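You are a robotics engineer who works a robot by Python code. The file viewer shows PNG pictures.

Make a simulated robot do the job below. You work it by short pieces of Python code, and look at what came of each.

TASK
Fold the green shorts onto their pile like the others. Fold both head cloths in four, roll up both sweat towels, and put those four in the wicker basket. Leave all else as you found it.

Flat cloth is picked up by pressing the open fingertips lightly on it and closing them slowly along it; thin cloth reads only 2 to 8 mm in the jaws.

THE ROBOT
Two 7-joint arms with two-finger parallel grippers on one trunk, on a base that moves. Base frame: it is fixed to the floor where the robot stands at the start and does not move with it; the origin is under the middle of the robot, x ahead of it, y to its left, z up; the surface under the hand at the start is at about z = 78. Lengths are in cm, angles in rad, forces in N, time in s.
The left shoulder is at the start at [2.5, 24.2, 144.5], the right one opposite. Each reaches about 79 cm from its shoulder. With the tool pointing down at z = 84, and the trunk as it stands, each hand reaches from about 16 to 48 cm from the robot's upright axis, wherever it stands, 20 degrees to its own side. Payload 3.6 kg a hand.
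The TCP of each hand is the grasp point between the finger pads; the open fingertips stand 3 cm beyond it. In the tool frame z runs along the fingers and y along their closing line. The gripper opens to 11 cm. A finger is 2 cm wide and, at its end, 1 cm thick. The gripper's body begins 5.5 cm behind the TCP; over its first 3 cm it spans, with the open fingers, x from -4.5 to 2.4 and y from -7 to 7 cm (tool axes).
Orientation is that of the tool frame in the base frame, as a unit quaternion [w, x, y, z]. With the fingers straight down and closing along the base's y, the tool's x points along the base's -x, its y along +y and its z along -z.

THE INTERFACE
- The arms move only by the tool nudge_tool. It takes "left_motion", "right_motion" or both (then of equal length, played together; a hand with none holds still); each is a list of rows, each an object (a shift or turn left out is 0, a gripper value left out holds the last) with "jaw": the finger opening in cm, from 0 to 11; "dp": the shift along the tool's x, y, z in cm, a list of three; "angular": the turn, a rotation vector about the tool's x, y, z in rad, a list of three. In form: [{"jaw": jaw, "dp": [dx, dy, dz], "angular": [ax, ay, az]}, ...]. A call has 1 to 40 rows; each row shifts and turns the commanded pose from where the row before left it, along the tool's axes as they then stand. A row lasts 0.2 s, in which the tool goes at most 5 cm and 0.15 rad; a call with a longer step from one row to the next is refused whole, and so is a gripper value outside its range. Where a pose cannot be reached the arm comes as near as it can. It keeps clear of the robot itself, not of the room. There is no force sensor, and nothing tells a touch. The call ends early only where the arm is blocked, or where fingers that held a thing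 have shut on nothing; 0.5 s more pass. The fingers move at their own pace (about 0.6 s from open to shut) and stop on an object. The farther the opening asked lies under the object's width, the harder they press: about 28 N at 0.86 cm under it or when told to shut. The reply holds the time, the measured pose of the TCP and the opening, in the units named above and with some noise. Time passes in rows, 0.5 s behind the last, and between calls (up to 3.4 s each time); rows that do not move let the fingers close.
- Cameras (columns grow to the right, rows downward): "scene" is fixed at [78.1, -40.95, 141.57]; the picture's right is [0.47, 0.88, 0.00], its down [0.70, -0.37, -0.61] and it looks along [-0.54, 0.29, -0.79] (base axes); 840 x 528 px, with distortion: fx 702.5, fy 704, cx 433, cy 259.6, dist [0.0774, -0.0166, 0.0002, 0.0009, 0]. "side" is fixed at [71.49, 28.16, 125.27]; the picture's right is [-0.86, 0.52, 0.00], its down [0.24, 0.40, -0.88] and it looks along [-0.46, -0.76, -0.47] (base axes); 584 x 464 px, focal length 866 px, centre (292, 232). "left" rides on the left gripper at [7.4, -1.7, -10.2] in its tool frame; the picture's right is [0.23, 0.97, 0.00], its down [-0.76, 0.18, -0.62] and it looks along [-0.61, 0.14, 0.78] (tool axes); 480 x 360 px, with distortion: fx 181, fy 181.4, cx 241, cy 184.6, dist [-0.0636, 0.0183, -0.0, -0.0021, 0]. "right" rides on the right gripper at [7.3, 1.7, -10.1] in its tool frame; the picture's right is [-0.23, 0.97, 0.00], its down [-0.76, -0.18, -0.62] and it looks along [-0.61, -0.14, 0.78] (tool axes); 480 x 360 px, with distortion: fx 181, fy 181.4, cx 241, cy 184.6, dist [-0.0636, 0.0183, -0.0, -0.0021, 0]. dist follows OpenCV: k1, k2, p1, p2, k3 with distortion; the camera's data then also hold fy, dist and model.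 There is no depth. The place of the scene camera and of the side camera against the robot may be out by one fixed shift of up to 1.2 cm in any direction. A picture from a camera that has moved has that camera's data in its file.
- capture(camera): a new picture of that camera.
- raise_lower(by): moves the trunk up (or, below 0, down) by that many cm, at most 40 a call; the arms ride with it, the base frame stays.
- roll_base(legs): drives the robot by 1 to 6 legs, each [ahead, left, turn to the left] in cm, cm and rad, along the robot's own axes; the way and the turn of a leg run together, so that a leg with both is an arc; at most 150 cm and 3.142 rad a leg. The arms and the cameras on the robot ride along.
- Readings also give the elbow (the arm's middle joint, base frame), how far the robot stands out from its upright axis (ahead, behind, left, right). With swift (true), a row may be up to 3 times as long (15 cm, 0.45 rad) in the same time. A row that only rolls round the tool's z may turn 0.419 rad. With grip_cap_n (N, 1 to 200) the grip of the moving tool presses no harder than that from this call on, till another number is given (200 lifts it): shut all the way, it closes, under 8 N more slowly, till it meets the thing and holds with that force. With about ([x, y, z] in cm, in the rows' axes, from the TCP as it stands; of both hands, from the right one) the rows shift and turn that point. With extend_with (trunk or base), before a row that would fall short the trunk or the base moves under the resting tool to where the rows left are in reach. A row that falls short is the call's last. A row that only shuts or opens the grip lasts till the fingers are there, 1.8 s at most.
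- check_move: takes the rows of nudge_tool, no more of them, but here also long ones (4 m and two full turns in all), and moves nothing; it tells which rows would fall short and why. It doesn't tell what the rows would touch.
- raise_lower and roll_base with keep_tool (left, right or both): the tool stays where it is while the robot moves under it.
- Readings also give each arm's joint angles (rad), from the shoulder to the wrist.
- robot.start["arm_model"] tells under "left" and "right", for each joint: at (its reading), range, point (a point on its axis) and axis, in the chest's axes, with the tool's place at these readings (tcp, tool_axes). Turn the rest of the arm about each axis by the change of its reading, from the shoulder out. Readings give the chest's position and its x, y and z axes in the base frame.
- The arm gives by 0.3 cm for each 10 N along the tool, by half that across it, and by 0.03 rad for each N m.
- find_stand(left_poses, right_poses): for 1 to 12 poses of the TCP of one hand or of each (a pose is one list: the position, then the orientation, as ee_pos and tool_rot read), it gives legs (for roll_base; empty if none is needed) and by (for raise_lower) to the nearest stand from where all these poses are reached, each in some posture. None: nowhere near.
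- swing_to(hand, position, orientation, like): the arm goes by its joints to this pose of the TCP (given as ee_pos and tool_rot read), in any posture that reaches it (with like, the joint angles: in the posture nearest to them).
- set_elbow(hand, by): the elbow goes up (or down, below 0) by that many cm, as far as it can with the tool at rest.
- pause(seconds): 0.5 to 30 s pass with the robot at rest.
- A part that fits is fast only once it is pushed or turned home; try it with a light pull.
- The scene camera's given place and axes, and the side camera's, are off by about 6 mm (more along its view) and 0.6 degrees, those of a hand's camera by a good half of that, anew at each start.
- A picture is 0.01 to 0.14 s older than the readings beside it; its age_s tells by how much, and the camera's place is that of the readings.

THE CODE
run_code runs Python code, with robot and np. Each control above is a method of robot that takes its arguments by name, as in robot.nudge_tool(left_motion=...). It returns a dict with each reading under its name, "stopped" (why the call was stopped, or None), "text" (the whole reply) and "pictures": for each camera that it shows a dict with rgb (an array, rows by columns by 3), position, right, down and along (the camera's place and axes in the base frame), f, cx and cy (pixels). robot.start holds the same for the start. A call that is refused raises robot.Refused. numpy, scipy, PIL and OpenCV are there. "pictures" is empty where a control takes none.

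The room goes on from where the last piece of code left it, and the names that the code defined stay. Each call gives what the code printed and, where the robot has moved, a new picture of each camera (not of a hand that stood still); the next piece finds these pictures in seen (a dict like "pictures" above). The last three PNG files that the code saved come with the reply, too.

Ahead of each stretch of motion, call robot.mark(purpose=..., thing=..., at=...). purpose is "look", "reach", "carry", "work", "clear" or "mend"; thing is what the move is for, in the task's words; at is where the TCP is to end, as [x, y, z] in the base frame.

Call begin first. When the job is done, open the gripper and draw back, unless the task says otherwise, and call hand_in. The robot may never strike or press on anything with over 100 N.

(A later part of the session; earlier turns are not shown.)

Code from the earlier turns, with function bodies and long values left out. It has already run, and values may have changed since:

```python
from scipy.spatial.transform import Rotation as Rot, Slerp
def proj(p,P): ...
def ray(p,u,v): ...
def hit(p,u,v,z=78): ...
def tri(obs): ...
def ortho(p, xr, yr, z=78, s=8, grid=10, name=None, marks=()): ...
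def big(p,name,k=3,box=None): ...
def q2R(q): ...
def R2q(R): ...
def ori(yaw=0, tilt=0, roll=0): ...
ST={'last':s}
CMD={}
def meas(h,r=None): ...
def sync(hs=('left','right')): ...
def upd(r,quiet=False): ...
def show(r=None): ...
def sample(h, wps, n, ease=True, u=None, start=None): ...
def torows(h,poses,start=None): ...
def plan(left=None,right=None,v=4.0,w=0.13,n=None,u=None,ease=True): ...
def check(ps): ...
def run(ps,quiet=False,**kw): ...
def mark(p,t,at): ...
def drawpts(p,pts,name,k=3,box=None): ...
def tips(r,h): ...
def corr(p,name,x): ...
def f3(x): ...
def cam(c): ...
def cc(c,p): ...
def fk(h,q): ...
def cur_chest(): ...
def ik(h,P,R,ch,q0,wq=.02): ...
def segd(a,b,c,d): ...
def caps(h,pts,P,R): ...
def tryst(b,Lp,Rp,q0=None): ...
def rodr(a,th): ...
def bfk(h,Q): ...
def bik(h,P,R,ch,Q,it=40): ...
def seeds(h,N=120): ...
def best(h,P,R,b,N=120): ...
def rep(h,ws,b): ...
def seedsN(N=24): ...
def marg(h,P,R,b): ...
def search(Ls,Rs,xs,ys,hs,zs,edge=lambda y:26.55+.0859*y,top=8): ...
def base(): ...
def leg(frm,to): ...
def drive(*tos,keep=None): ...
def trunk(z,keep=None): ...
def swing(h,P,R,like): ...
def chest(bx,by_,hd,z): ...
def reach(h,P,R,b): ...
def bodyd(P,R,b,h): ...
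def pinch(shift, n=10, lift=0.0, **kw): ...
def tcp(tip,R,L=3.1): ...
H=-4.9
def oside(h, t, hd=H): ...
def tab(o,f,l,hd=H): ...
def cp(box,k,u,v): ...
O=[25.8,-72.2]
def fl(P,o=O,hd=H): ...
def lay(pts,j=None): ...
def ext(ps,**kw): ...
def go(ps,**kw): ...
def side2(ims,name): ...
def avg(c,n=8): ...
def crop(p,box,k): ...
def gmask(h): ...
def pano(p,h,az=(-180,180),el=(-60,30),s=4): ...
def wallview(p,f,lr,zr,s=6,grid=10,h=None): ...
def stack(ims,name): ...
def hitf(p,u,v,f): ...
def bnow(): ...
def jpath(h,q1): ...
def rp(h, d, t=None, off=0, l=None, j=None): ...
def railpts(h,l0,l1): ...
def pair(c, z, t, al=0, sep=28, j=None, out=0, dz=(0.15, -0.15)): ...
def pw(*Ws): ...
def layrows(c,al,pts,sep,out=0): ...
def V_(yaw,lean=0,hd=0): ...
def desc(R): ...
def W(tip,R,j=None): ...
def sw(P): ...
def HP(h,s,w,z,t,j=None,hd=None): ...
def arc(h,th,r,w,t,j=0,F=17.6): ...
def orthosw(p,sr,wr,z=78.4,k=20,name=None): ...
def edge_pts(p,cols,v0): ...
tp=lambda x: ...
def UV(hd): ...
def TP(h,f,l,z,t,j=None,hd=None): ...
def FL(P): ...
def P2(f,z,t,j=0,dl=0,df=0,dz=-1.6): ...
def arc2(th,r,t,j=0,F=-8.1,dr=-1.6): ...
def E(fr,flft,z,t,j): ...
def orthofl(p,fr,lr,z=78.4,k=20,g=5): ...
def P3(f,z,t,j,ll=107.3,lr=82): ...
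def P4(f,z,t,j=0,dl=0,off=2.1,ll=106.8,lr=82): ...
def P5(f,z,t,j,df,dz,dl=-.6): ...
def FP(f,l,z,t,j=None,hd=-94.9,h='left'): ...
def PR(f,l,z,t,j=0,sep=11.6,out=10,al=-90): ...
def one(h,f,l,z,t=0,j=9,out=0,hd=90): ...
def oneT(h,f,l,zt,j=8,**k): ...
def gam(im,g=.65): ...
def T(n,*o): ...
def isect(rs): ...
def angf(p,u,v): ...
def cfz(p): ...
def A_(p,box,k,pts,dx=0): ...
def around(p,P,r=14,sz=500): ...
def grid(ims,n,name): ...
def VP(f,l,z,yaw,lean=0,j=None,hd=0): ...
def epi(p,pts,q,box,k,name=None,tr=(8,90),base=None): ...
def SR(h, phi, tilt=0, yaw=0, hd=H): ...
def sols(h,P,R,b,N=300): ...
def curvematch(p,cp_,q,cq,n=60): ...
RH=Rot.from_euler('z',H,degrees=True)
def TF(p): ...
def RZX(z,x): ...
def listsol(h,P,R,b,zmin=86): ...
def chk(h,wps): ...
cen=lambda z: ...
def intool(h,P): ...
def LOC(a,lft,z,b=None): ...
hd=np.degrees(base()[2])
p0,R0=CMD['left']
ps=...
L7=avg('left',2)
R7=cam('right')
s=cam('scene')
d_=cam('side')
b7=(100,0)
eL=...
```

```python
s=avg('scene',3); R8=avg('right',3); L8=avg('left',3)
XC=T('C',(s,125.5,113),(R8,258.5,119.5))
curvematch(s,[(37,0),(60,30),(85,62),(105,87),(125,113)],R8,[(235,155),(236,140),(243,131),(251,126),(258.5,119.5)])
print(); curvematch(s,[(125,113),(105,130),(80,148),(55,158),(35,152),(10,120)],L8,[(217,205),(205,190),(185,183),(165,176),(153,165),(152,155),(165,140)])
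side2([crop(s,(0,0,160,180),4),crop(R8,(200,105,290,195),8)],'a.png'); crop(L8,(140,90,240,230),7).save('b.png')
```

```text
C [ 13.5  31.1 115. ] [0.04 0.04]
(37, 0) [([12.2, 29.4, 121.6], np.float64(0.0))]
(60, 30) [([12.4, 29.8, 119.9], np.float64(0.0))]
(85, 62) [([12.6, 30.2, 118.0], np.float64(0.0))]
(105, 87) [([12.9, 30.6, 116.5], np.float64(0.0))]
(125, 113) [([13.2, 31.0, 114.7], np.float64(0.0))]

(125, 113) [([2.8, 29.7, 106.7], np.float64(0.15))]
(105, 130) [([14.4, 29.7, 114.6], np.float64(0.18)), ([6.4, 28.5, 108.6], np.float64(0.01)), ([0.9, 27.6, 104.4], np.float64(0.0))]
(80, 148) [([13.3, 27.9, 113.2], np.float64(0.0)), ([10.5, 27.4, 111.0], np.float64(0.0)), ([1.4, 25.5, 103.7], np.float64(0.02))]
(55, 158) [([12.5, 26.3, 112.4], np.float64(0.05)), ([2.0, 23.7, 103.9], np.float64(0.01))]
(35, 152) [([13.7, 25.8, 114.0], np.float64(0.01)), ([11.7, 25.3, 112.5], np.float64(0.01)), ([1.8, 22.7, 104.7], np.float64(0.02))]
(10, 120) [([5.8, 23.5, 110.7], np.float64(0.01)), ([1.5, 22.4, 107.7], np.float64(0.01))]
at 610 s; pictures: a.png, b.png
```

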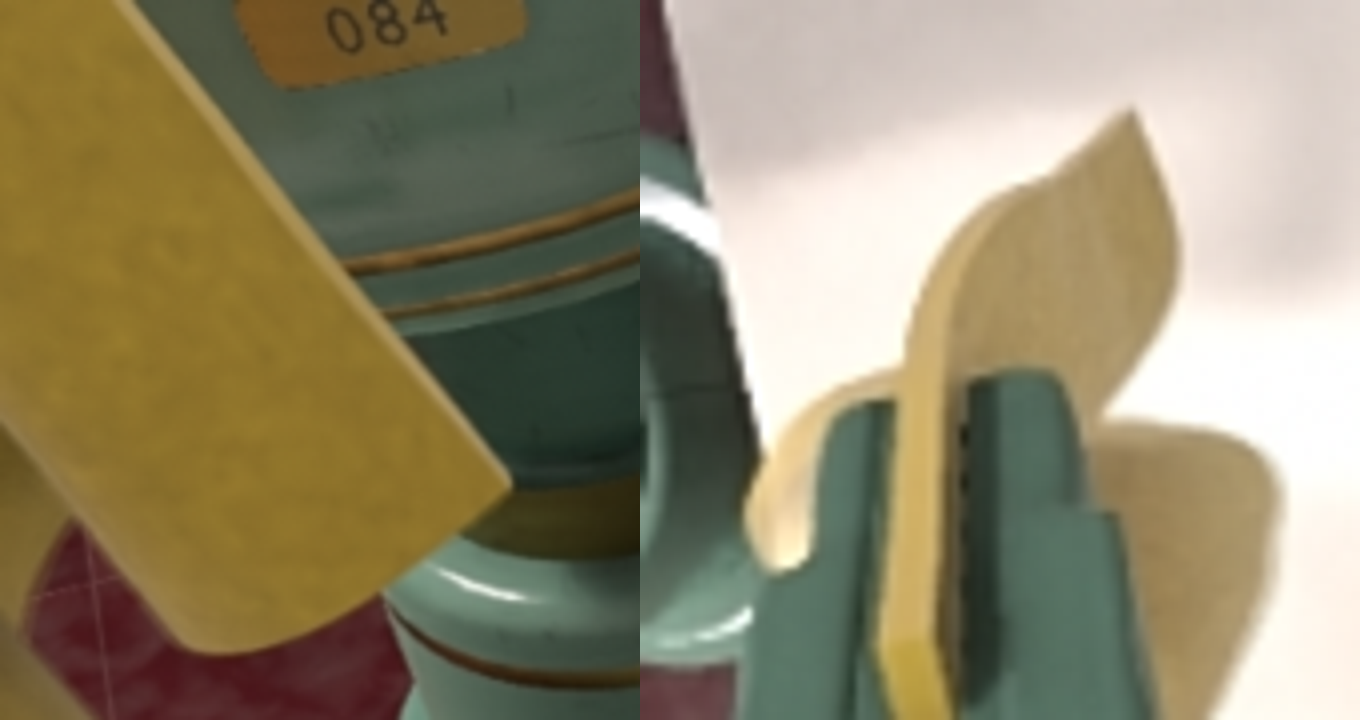

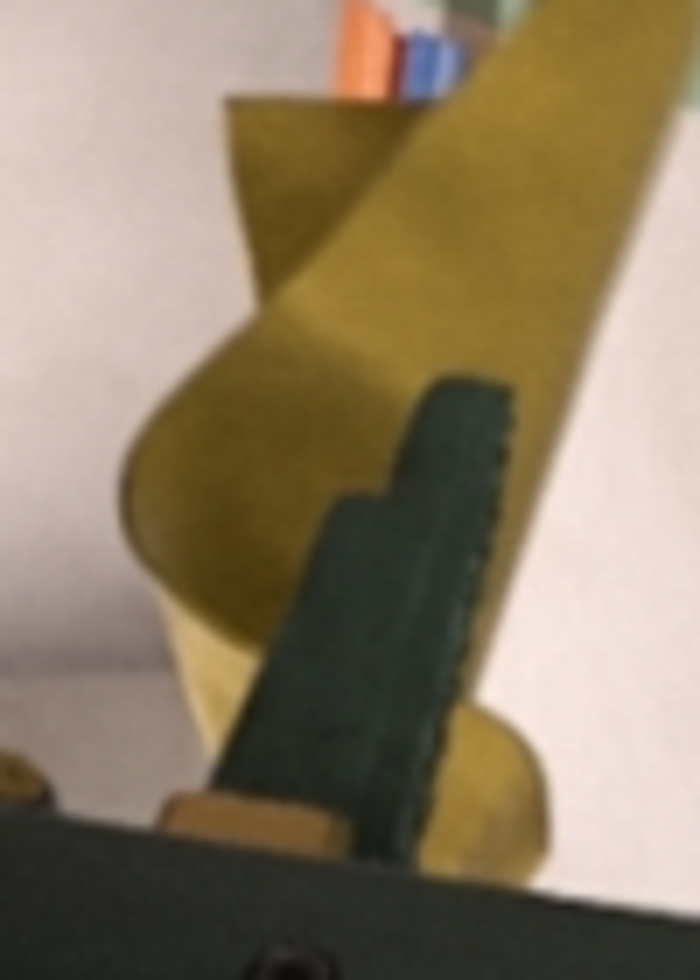

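```python
sh=np.array([-7,4,3.]); Cc=np.array([13.4,31.1,114.9])+sh
RCg=RZX((-.13,-.38,.915),(-.03,.92,.38))
preC=TF(Cc)+RCg.apply([-1.45,0,-3.5]); gC=TF(Cc)+RCg.apply([-1.45,0,5.7]); print(FL(preC),FL(gC))
Q,pts=listsol('left',tcp(preC,RCg),RCg,bnow())
Rm=Slerp([0,1],Rot.concatenate([CMD['left'][1],RCg]))(.5); print(np.degrees((CMD['left'][1].inv()*RCg).magnitude()))
cenL=lambda z: LOC(42,9,z)
# route 1: roll via camera-forward ; route 2: via camera-backward
for nm,via in (('fwd',[W(TF([6,45,103]),SR('left',100,-20,15),4.2)]),('back',[W(TF([6,45,103]),SR('left',-100,-20,15),4.2)])):
    print(nm); chk('left',via+[W(preC,RCg,4.2),W(gC,RCg,0),W(cenL(115),SR('left',0,0,0),0)]+[W(cenL(113),SR('left',ph,0,0),0) for ph in (60,120,180,240,300,340)])
```

```text
[  6.9  35.1 114.1] [  5.7  31.6 122.6]
    -1 [ 0.4   0.01 -0.4   1.08 -2.67 -2.16  1.9 ] el [-16.4  52.6 102.2]
    -1 [ 0.45  0.1  -0.58  1.08 -2.54 -2.12  1.77] el [-15.3  54.9 102.7]
    -1 [ 0.54  0.21 -0.84  1.08 -2.32 -2.12  1.61] el [-13.3  57.7 104.1]
    -1 [ 0.67  0.29 -1.13  1.08 -2.06 -2.17  1.48] el [-10.8  59.7 106.1]
    -1 [ 0.99  0.32 -1.77  1.08 -1.4  -2.48  1.4 ] el [ -5.3  60.6 111.7]
    1 [ 0.37 -0.08 -0.23  1.08 -1.21  2.22 -2.69] el [-17.2  50.3 102. ]
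    1 [ 0.36 -0.19 -0.03  1.08 -1.45  2.32 -2.65] el [-17.6  47.4 102.3]
    1 [ 0.37 -0.3   0.16  1.08 -1.7   2.45 -2.65] el [-17.7  44.7 103. ]
    1 [ 0.55  0.21 -0.86  1.08 -0.62  2.12 -3.  ] el [-13.1  57.9 104.2]
    1 [ 1.01  0.32 -1.83  1.08 -0.18  2.52  2.56] el [ -4.9  60.5 112.2]
173.77017236724203
fwd
left hand would fall short: row 2, 3, 4, 5 (row 2: the arm would meet the robot's body; short by 9.8 cm and 1.187 rad; another posture of the arm reaches the last pose; with extend_with the robot looks for a place from which the rows are in reach)
back
left hand would fall short: row 2, 3, 4, 6, 7, 8, 9 (row 2: joint 5 at its end (1 is at the shoulder); short by 11.1 cm and 1.484 rad; another posture of the arm reaches the last pose; with extend_with the robot looks for a place from which the rows are in reach)
at 613 s; pictures: scene, side
```

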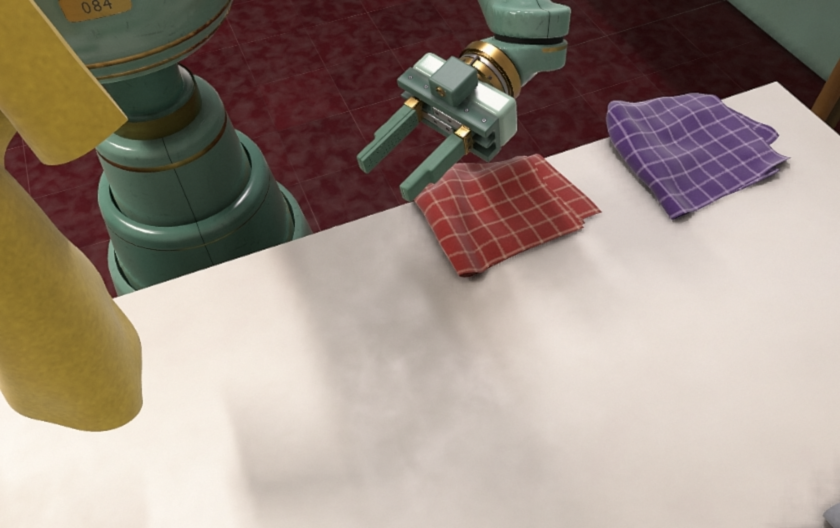

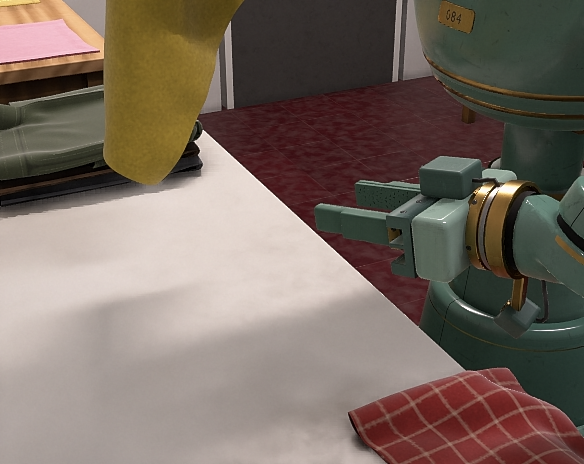

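```python
def jpath(h,q1,n=11):
    q0=np.array(ST['last'][h+'_joint angles']); t=np.linspace(0,1,n)[:,None]; Q=q0+t*(q1-q0)
    p,R,pts,_=bfk(h,Q); b=bnow(); cp_,cR=chest(b[0],b[1],np.radians(b[2]),b[3])
    for i in range(n):
        tip=cR.apply(p[i]+R[i]@[0,0,3.1])+cp_; cm=cR.apply(p[i]+R[i]@[8,0,-10.2])+cp_
        print('  tip',FL(tip),'cam',FL(cm),'wrist',FL(cR.apply(pts[i,5])+cp_))
RC1=RZX((-.1,-.6,.79),(-.03,.79,.6)); P1=TF(Cc+[0.5,6,-5.5])
Q,pts=sols('left',tcp(P1,RC1),RC1,bnow()); i=np.where(Q[:,5]>0)[0]; j=i[np.argmin(np.abs(Q[i,1]-.2)+5*(Q[i,6]>0))]; q1=Q[j]; print(np.round(q1,2)); jpath('left',q1)
R9=avg('right',2); side2([crop(R7,(200,105,290,225),7),crop(R8,(200,105,290,225),7),crop(R9,(200,105,290,225),7)],'a.png')
```

```text
[ 0.33  0.19 -0.26  1.23 -1.11  2.07 -2.52]
  tip [ 5.6 48.1 94.6] cam [-0.8 61.2 89.1] wrist [-3.8 67.8 98.5]
  tip [11.6 51.5 90.8] cam [ 2.7 63.8 87.5] wrist [-2.6 67.  97.7]
  tip [16.7 55.9 89.4] cam [ 5.8 66.7 87.5] wrist [-1.4 66.  96.9]
  tip [20.7 60.1 90.9] cam [ 8.3 69.3 89.2] wrist [-0.2 64.9 96.3]
  tip [23.2 62.7 94.9] cam [10.1 70.7 92.4] wrist [ 1.1 63.7 95.7]
  tip [ 23.9  62.8 100.4] cam [11.1 70.5 96.3] wrist [ 2.4 62.4 95.3]
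  tip [ 22.8  60.2 106. ] cam [ 11.2  68.6 100.2] wrist [ 3.8 61.  94.9]
  tip [ 20.1  55.5 110.4] cam [ 10.6  65.5 103.4] wrist [ 5.1 59.5 94.7]
  tip [ 16.1  50.  112.9] cam [  9.6  61.9 105.4] wrist [ 6.5 57.8 94.6]
  tip [ 11.5  44.9 113.3] cam [  8.6  58.4 106.4] wrist [ 7.8 56.2 94.7]
  tip [  6.9  41.1 112.4] cam [  8.   55.5 106.7] wrist [ 9.1 54.4 94.9]
at 614 s; pictures: a.png
```

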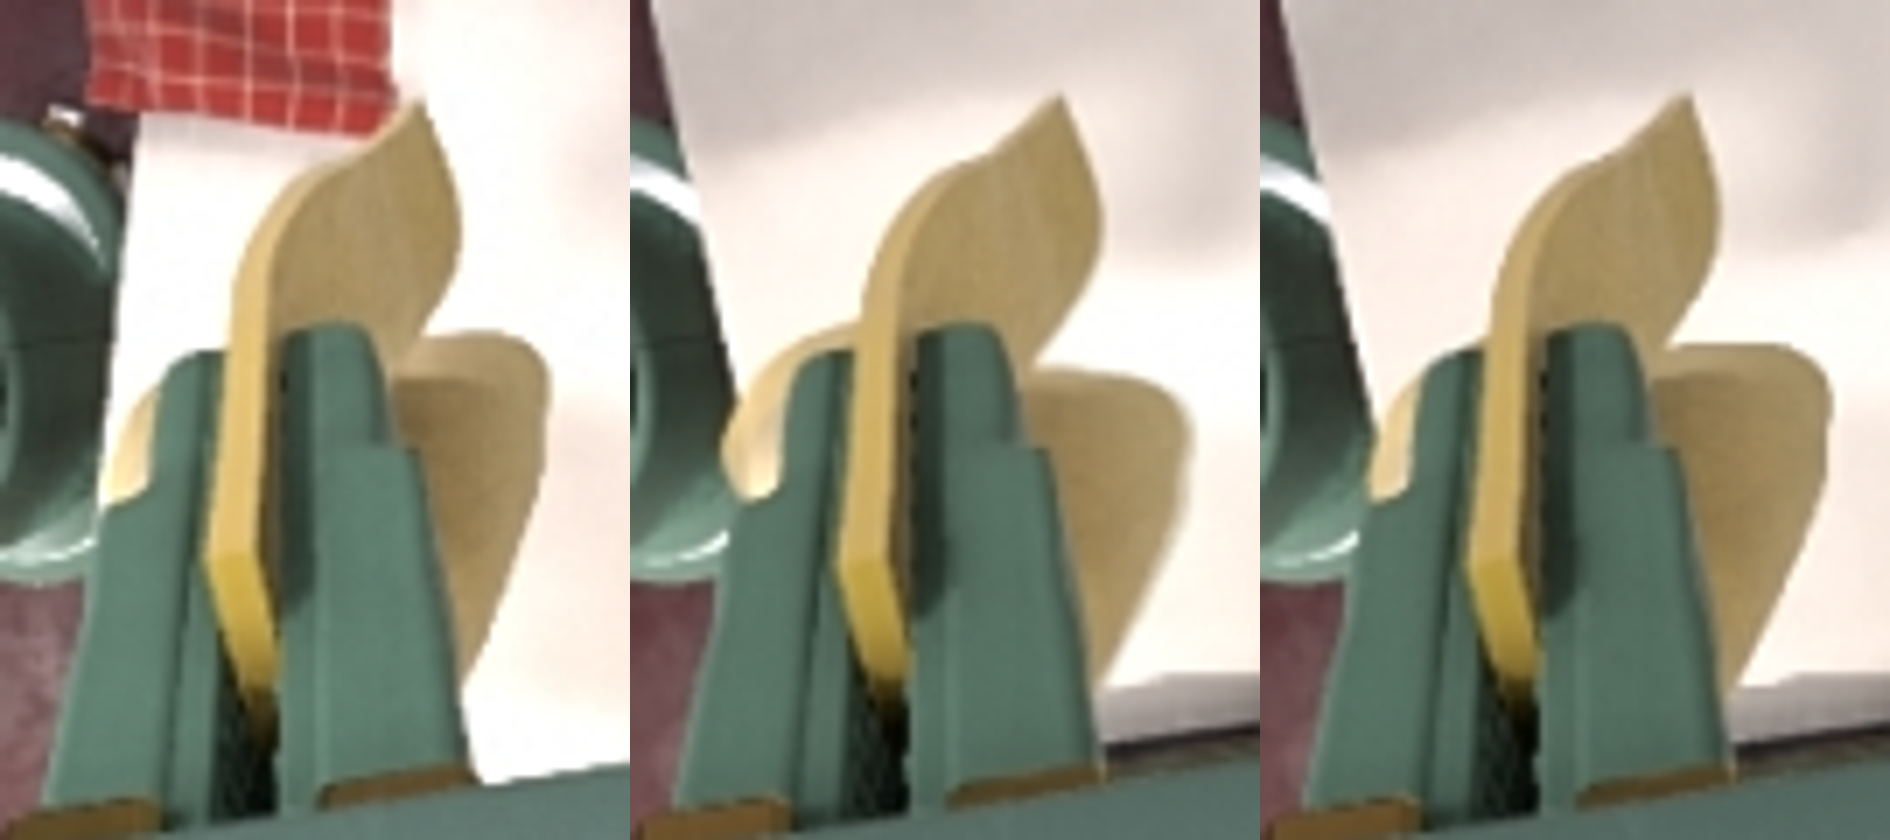

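```python
mark('reach','yellow sweat towel',tcp(gC,RCg))
p0,R0=CMD['right']; r=go(plan(right=[(p0+RH.apply(sh),R0,0)],n=8))
try: r=swing('left',tcp(P1,RC1),RC1,q1)
except robot.Refused as e: print('refused',e)
```

```text
every row is in reach
t 616.1 stopped None base [-5.23, -40.22, -0.085] chest [-2.78, -40.51, 130.98] trunk [-42.3, 34.0] out [43.0, 33.0, 47.0, 43.0]
  left [ 34.66 -21.87  95.6 ] err [ 0.    0.   -0.09] 0.002 jaw 4.49 q [-0.147, 0.553, -0.045, 1.724, 2.283, -1.176, -1.253] el [-0.11, -0.12, 104.3]
  right [ 32.2  -44.9  138.21] err [ 0.05  0.01 -0.07] 0.0 jaw 0.4 q [2.058, 0.478, -1.311, 1.735, -1.546, 1.744, -0.702] el [22.21, -78.7, 143.59]
t 621.6 stopped None base [-5.23, -40.22, -0.085] chest [-2.77, -40.53, 131.01] trunk [-42.3, 34.0] out [48.0, 33.0, 36.0, 43.0]
  left [ 36.65 -30.05 109.9 ] err [0. 0. 0.] 0.0 jaw 4.49 q [0.321, 0.197, -0.274, 1.215, -1.105, 2.066, -2.529] el [12.19, -12.12, 101.9]
  right [ 32.17 -44.9  138.26] err [ 0.02  0.01 -0.02] 0.0 jaw 0.4 q [2.058, 0.478, -1.309, 1.737, -1.546, 1.744, -0.7] el [22.21, -78.7, 143.59]
at 622 s; pictures: scene, right, left, side
```

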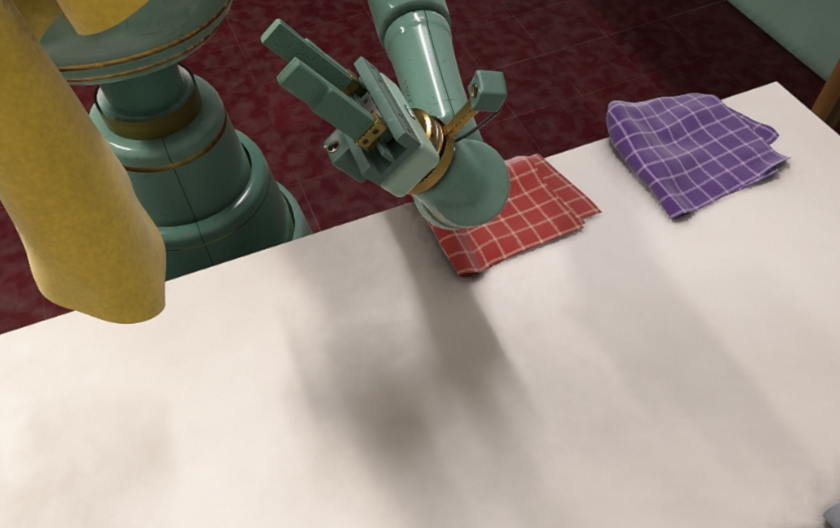

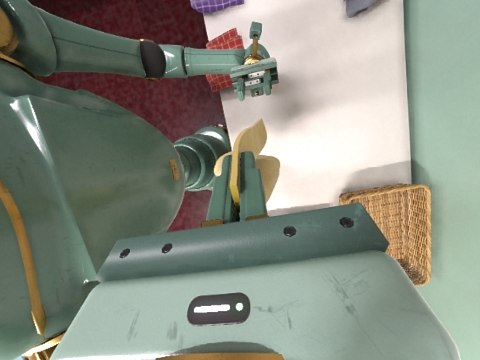

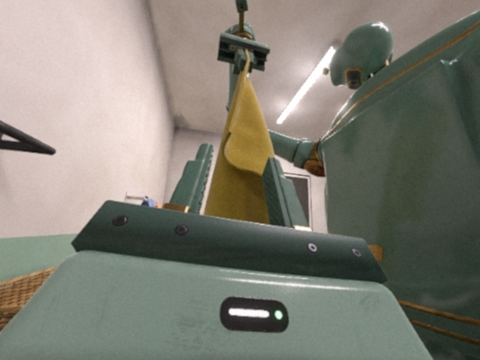

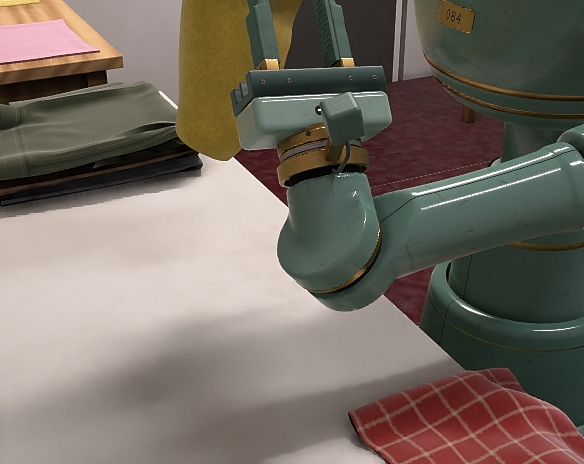

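```python
L9=cam('left'); R9=cam('right'); s=cam('scene'); L10=cam('left')
side2([crop(L9,(200,60,300,200),7),crop(L10,(200,60,300,200),7)],'a.png'); side2([crop(R9,(220,105,290,175),10),crop(s,(30,0,170,60),6)],'b.png')
print((proj(L9,TF(Cc)[None])[0]+.5-[200,60])*7,(proj(R9,TF(Cc)[None])[0]+.5-[220,105])*10)
chk('left',[W(preC,RCg,4.2),W(gC,RCg,0),W(cenL(115),SR('left',0,0,0),0)]+[W(cenL(113),SR('left',ph,0,0),0) for ph in (60,120,180,240,300,340)])
```

```text
[246.6  531.37] [384.13 155.56]
every row is in reach
at 622 s; pictures: scene, side, a.png, b.png
```

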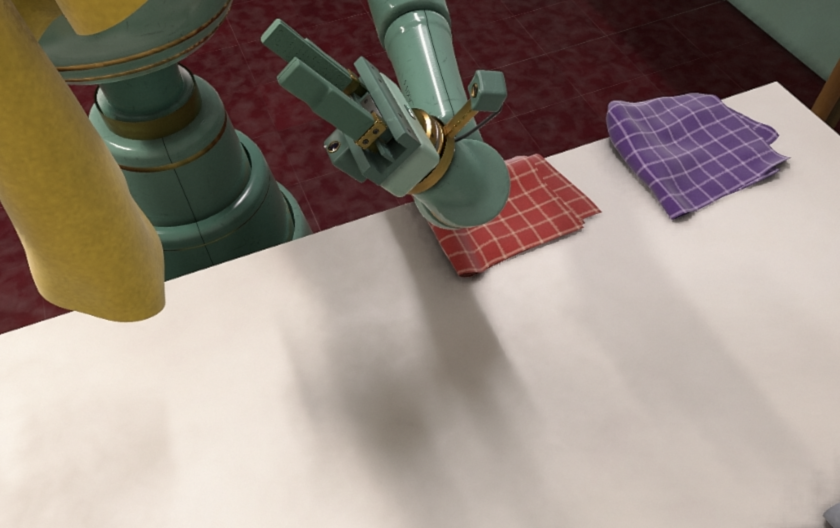

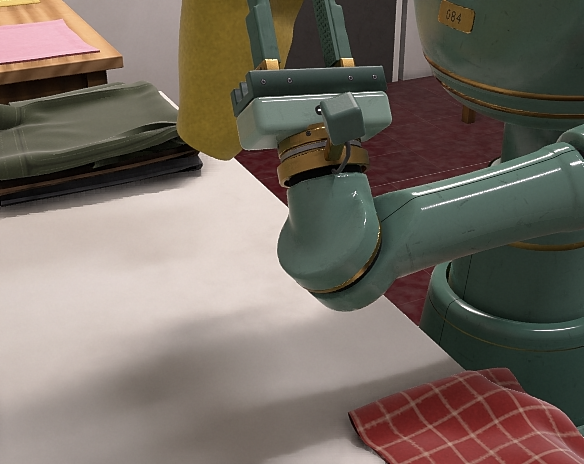

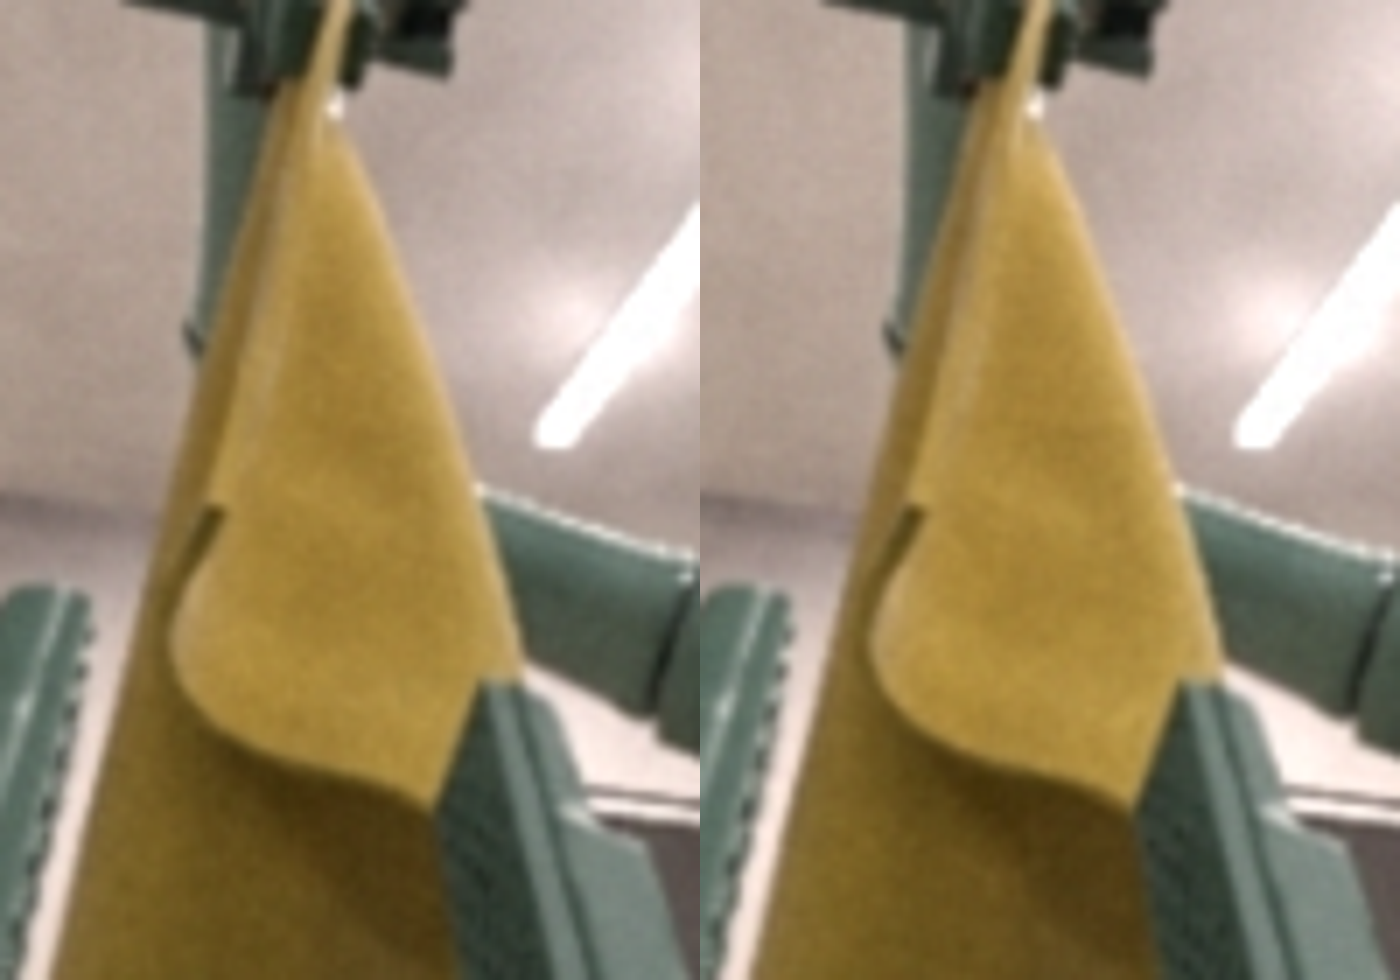

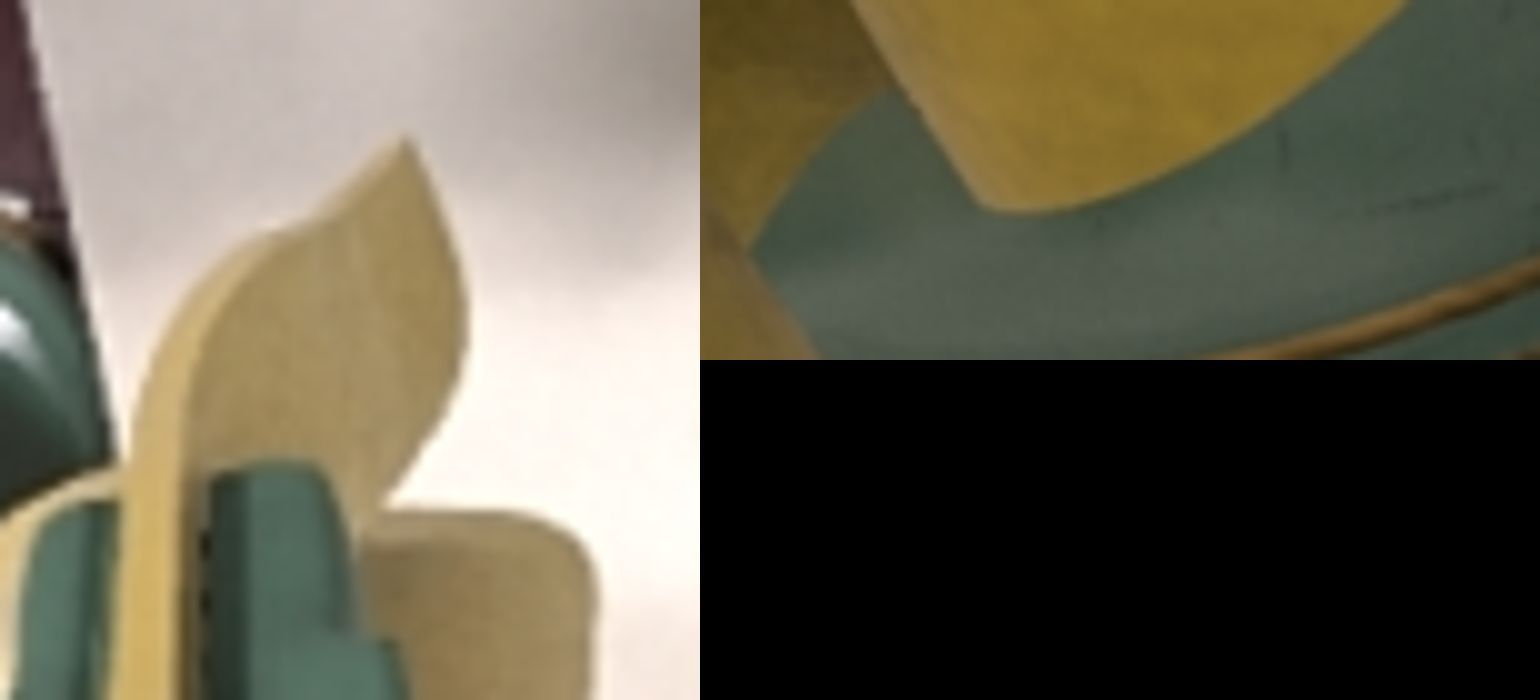

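```python
XC=T('C',(L9,*cp((200,60),7,217,507)),(R9,*cp((220,105),10,407,135)))
preC=XC+RCg.apply([-1.5,0,-2.5]); gC=XC+RCg.apply([-1.5,0,5.7])
ps=plan(left=[W(preC+RCg.apply([1.5,0,-.8]),Slerp([0,1],Rot.concatenate([CMD['left'][1],RCg]))(.8),4.2),W(XC+RCg.apply([-1.4,0,-.3]),RCg,4.2),W(gC,RCg,4.2)],v=1.9,w=.1); r=go(ps)
L11=cam('left'); R11=cam('right'); side2([crop(L11,(160,40,340,240),4),crop(R11,(190,80,320,200),6)],'a.png')
```

```text
C [  6.9  35.3 118.2] [0.07 0.07]
every row is in reach
t 625.0 stopped None base [-5.23, -40.22, -0.085] chest [-2.77, -40.54, 131.01] trunk [-42.3, 34.0] out [48.0, 33.0, 30.0, 43.0]
  left [ 35.19 -39.94 120.03] err [-0.02  0.01  0.04] 0.006 jaw 4.19 q [0.328, -0.11, -0.298, 1.414, -0.986, 1.763, -2.384] el [11.6, -21.69, 101.82]
  right [ 32.17 -44.91 138.26] err [ 0.02 -0.   -0.02] 0.003 jaw 0.4 q [2.058, 0.478, -1.309, 1.737, -1.546, 1.744, -0.7] el [22.21, -78.7, 143.59]
at 625 s; pictures: scene, left, side, a.png
```

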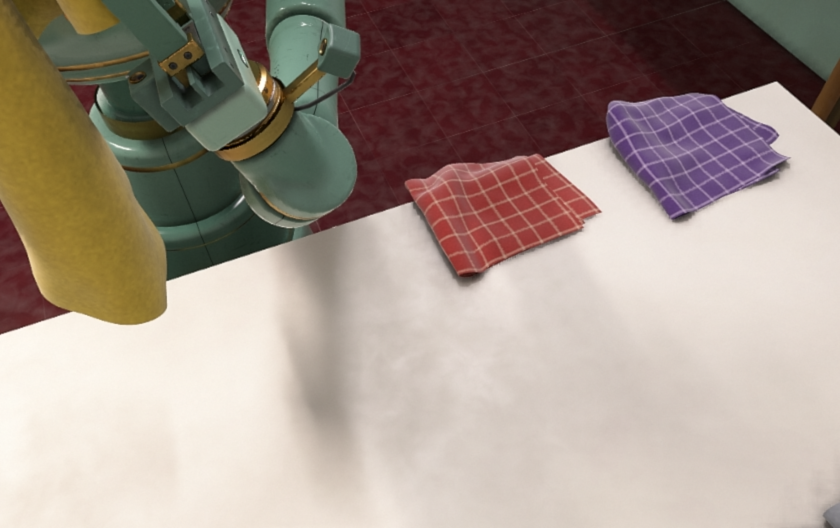

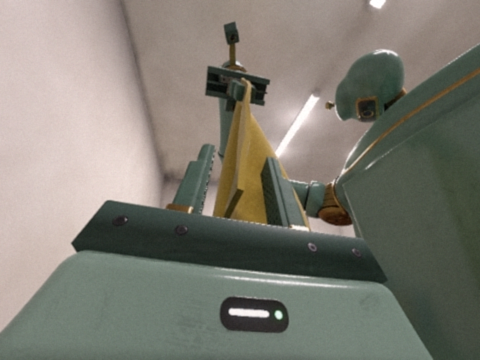

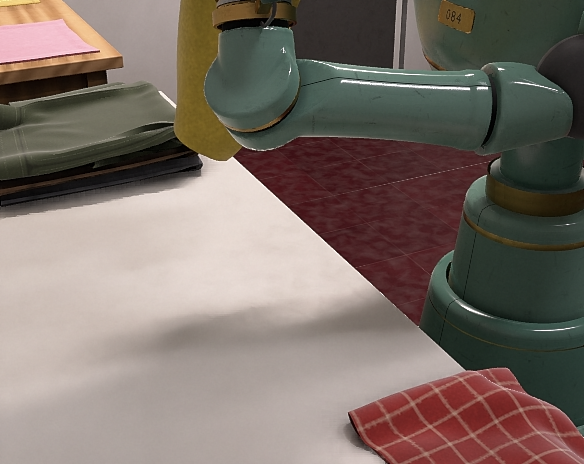

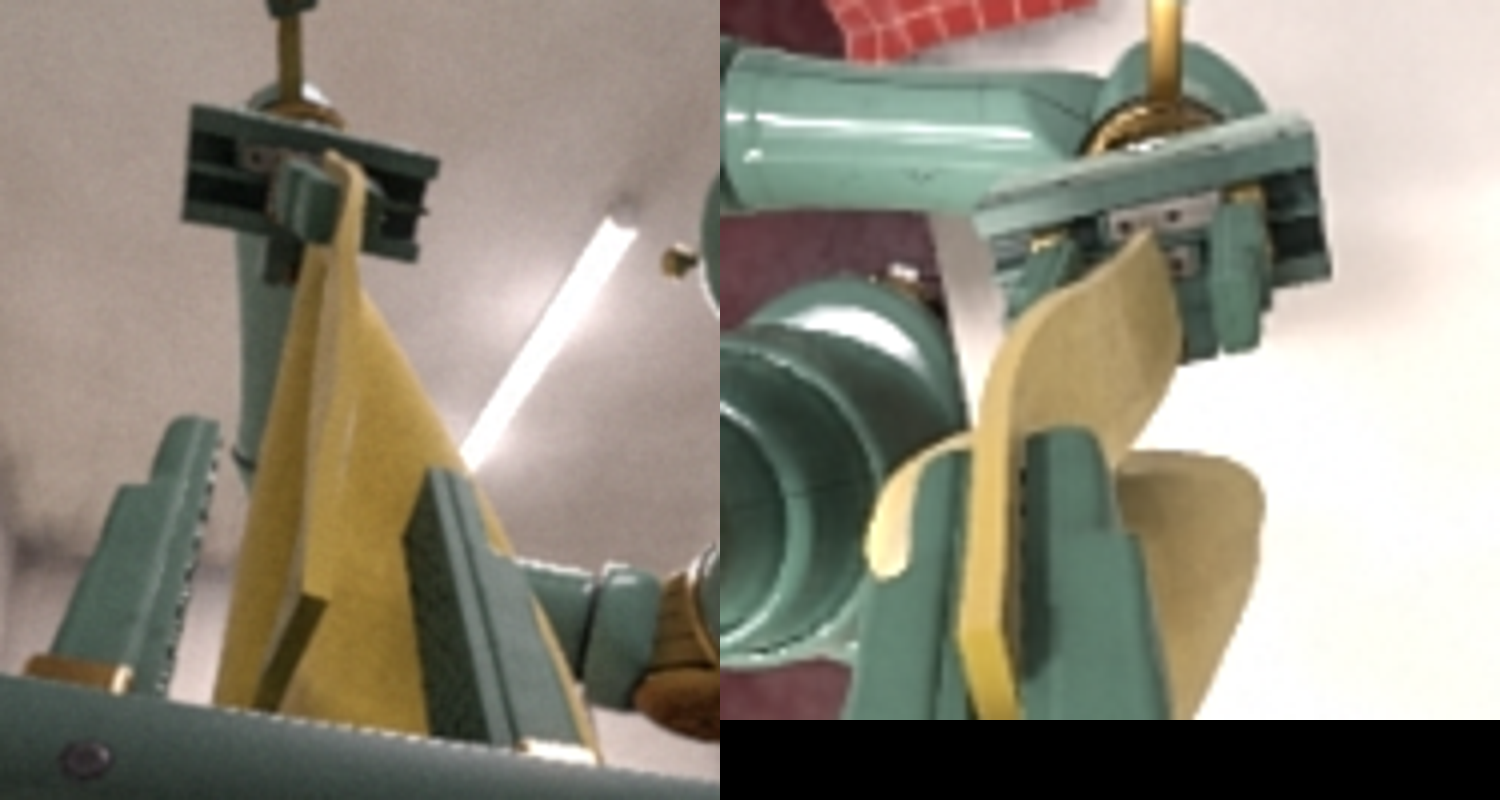

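```python
mark('work','yellow sweat towel',CMD['left'][0])
r=pinch({'left':[0,0,0]},n=2)
tl,tr_=tp(CMD['left']),tp(CMD['right']); D0=np.linalg.norm(tl-tr_); print(D0,FL(tl),FL(tr_))
def SP(c,phi,sep,tilt=0,j=0,yaw=0,dz=(0.15,-0.15)):
    return {h:W(TF([c[0],c[1]+sg*sep/2,c[2]+d]),SR(h,phi,tilt,yaw),j) for h,sg,d in(('left',1,dz[0]),('right',-1,dz[1]))}
E=SP((7,29,116),0,13.0); c0=(tl+tr_)/2; c1=TF([7,29,116]); d0=(tl-tr_)/D0; d1=RH.apply([0,1,0])
ax=np.cross(d0,d1); an=np.arccos(d0@d1); ax/=np.linalg.norm(ax)
ws={'left':[],'right':[]}
for t in (.25,.5,.75,1):
    c=c0+(c1-c0)*t; d=Rot.from_rotvec(ax*an*t).apply(d0); sp=D0+(13.0-D0)*t
    for h,sg in(('left',1),('right',-1)):
        ws[h].append(W(c+sg*d*sp/2,Slerp([0,1],Rot.concatenate([CMD[h][1],E[h][1]]))(t),0))
mark('work','yellow sweat towel',E['left'][0])
ps=plan(**ws,u=[0,.25,.5,.75,1],v=3,w=.1); print(len(ps['left'])); r=go(ps)
L=cam('left');R_=cam('right'); side2([crop(L,(140,40,340,240),4),crop(R_,(140,40,340,240),4)],'a.png')
```

```text
t 626.8 stopped None base [-5.23, -40.22, -0.085] chest [-2.78, -40.54, 131.01] trunk [-42.3, 34.0] out [48.0, 33.0, 30.0, 43.0]
  left [ 35.2  -39.92 120.02] err [-0.01  0.03  0.03] 0.003 jaw 0.33 q [0.326, -0.108, -0.298, 1.414, -0.984, 1.763, -2.382] el [11.6, -21.69, 101.82]
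  right [ 32.17 -44.9  138.26] err [ 0.02  0.01 -0.02] 0.003 jaw 0.4 q [2.058, 0.478, -1.309, 1.737, -1.546, 1.744, -0.7] el [22.21, -78.7, 143.59]
13.162366079963965 [  6.2  31.8 122.8] [  4.   29.2 135.5]
15
every row is in reach
t 630.5 stopped None base [-5.23, -40.22, -0.085] chest [-2.76, -40.55, 130.97] trunk [-42.3, 34.0] out [46.0, 33.0, 48.0, 55.0]
  left [ 36.04 -34.29 116.03] err [-0.03  0.05  0.03] 0.007 jaw 0.33 q [0.398, 0.569, -0.342, 1.918, -1.456, 1.3, -1.473] el [13.9, -1.6, 106.51]
  right [ 34.5  -53.4  115.95] err [ 0.07  0.07 -0.05] 0.002 jaw 0.4 q [0.667, 0.89, -0.82, 1.913, -0.883, 0.934, -1.677] el [8.97, -88.71, 114.51]
at 631 s; pictures: scene, right, left, side, a.png
```

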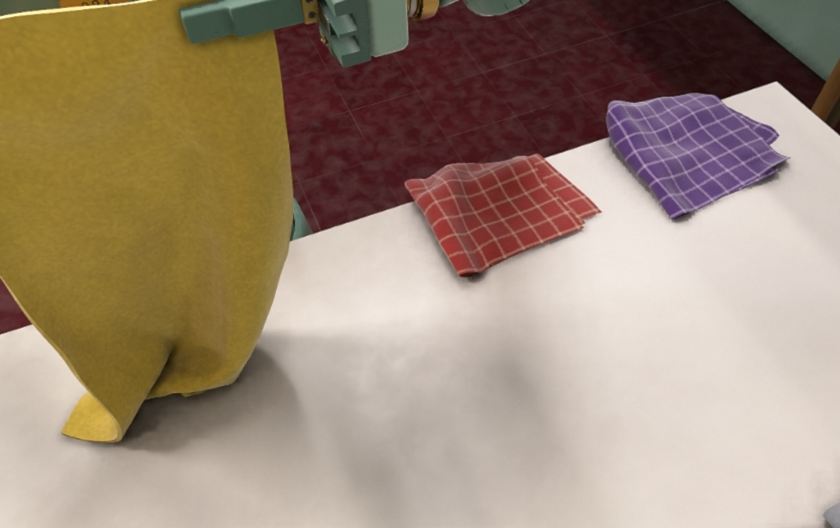

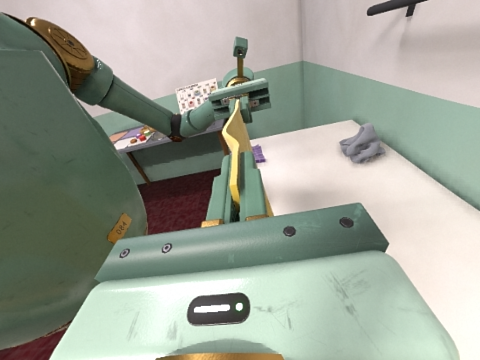

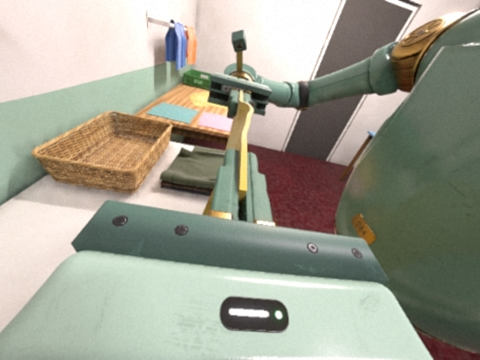

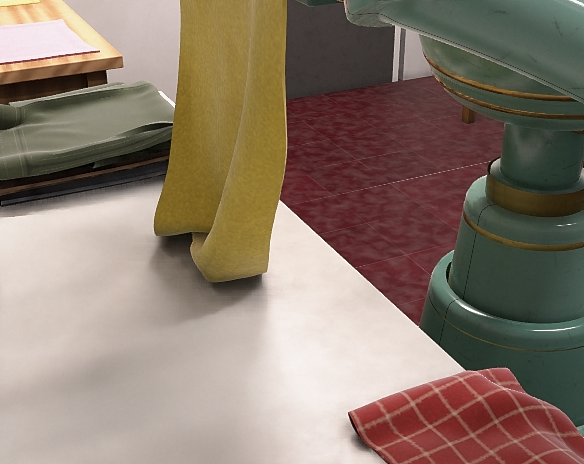

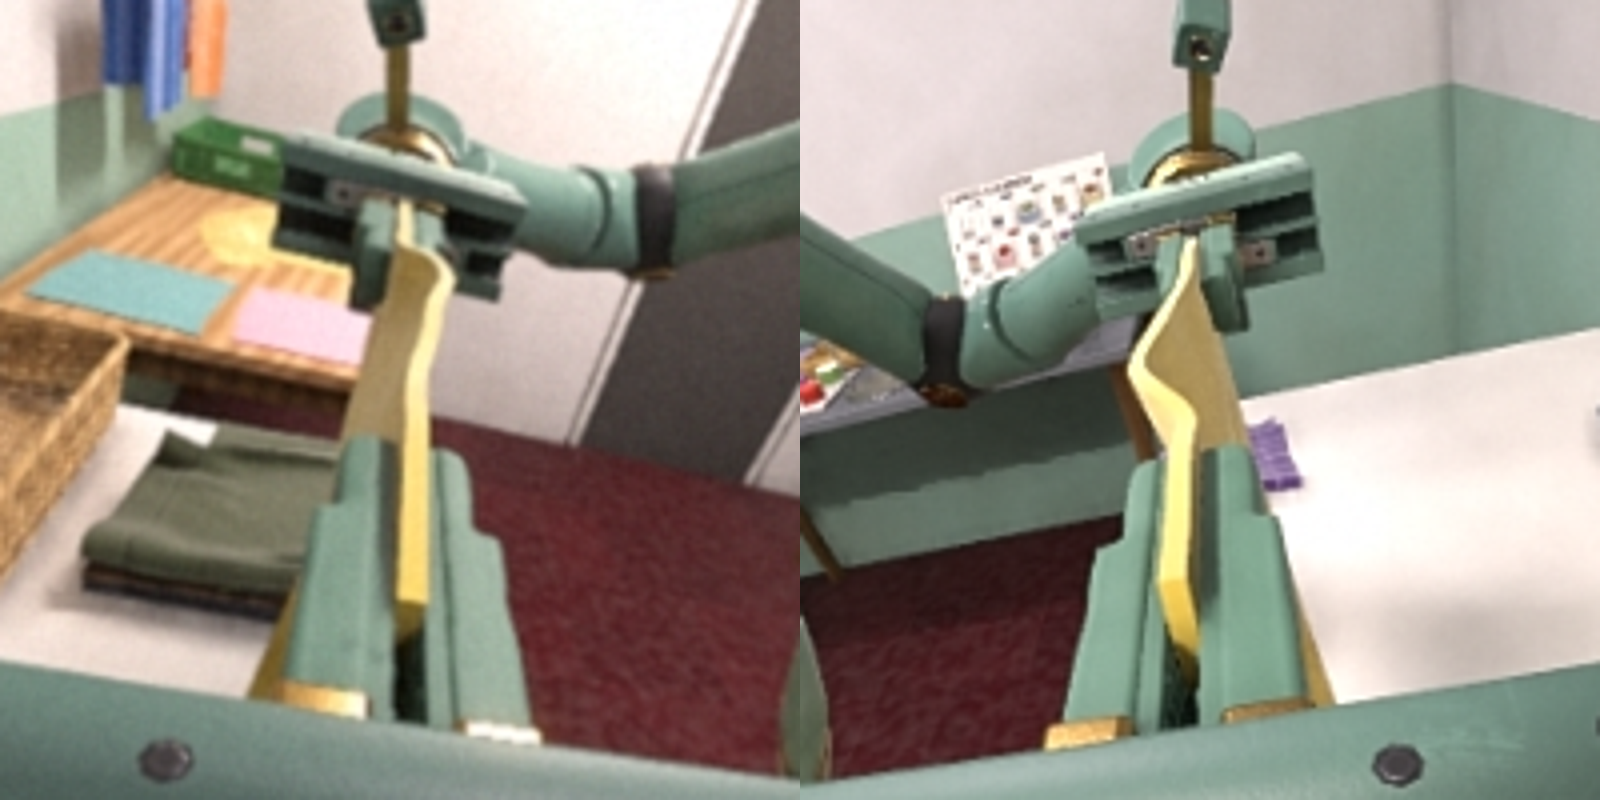

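```python
s0=cam('scene'); d0_=cam('side')
E=SP((10,33,132),0,13.5)
mark('work','yellow sweat towel',E['left'][0])
r=go(plan(**pw(E),v=2.2))
s=cam('scene'); d_=cam('side')
side2([crop(s0,(30,280,300,470),3),crop(d0_,(130,150,310,310),3.5)],'a.png')
```

```text
every row is in reach
t 633.5 stopped None base [-5.23, -40.22, -0.085] chest [-2.76, -40.53, 130.98] trunk [-42.3, 34.0] out [49.0, 33.0, 50.0, 53.0]
  left [ 39.3  -30.33 132.18] err [-0.12  0.03  0.03] 0.005 jaw 0.33 q [0.782, 0.63, -0.255, 1.885, -1.401, 1.403, -1.138] el [21.61, -0.4, 113.5]
  right [ 37.83 -49.89 131.79] err [ 0.09  0.1  -0.06] 0.002 jaw 0.4 q [1.127, 0.806, -0.881, 1.922, -0.946, 0.841, -1.169] el [16.61, -87.4, 121.28]
at 634 s; pictures: scene, right, left, side, a.png
```

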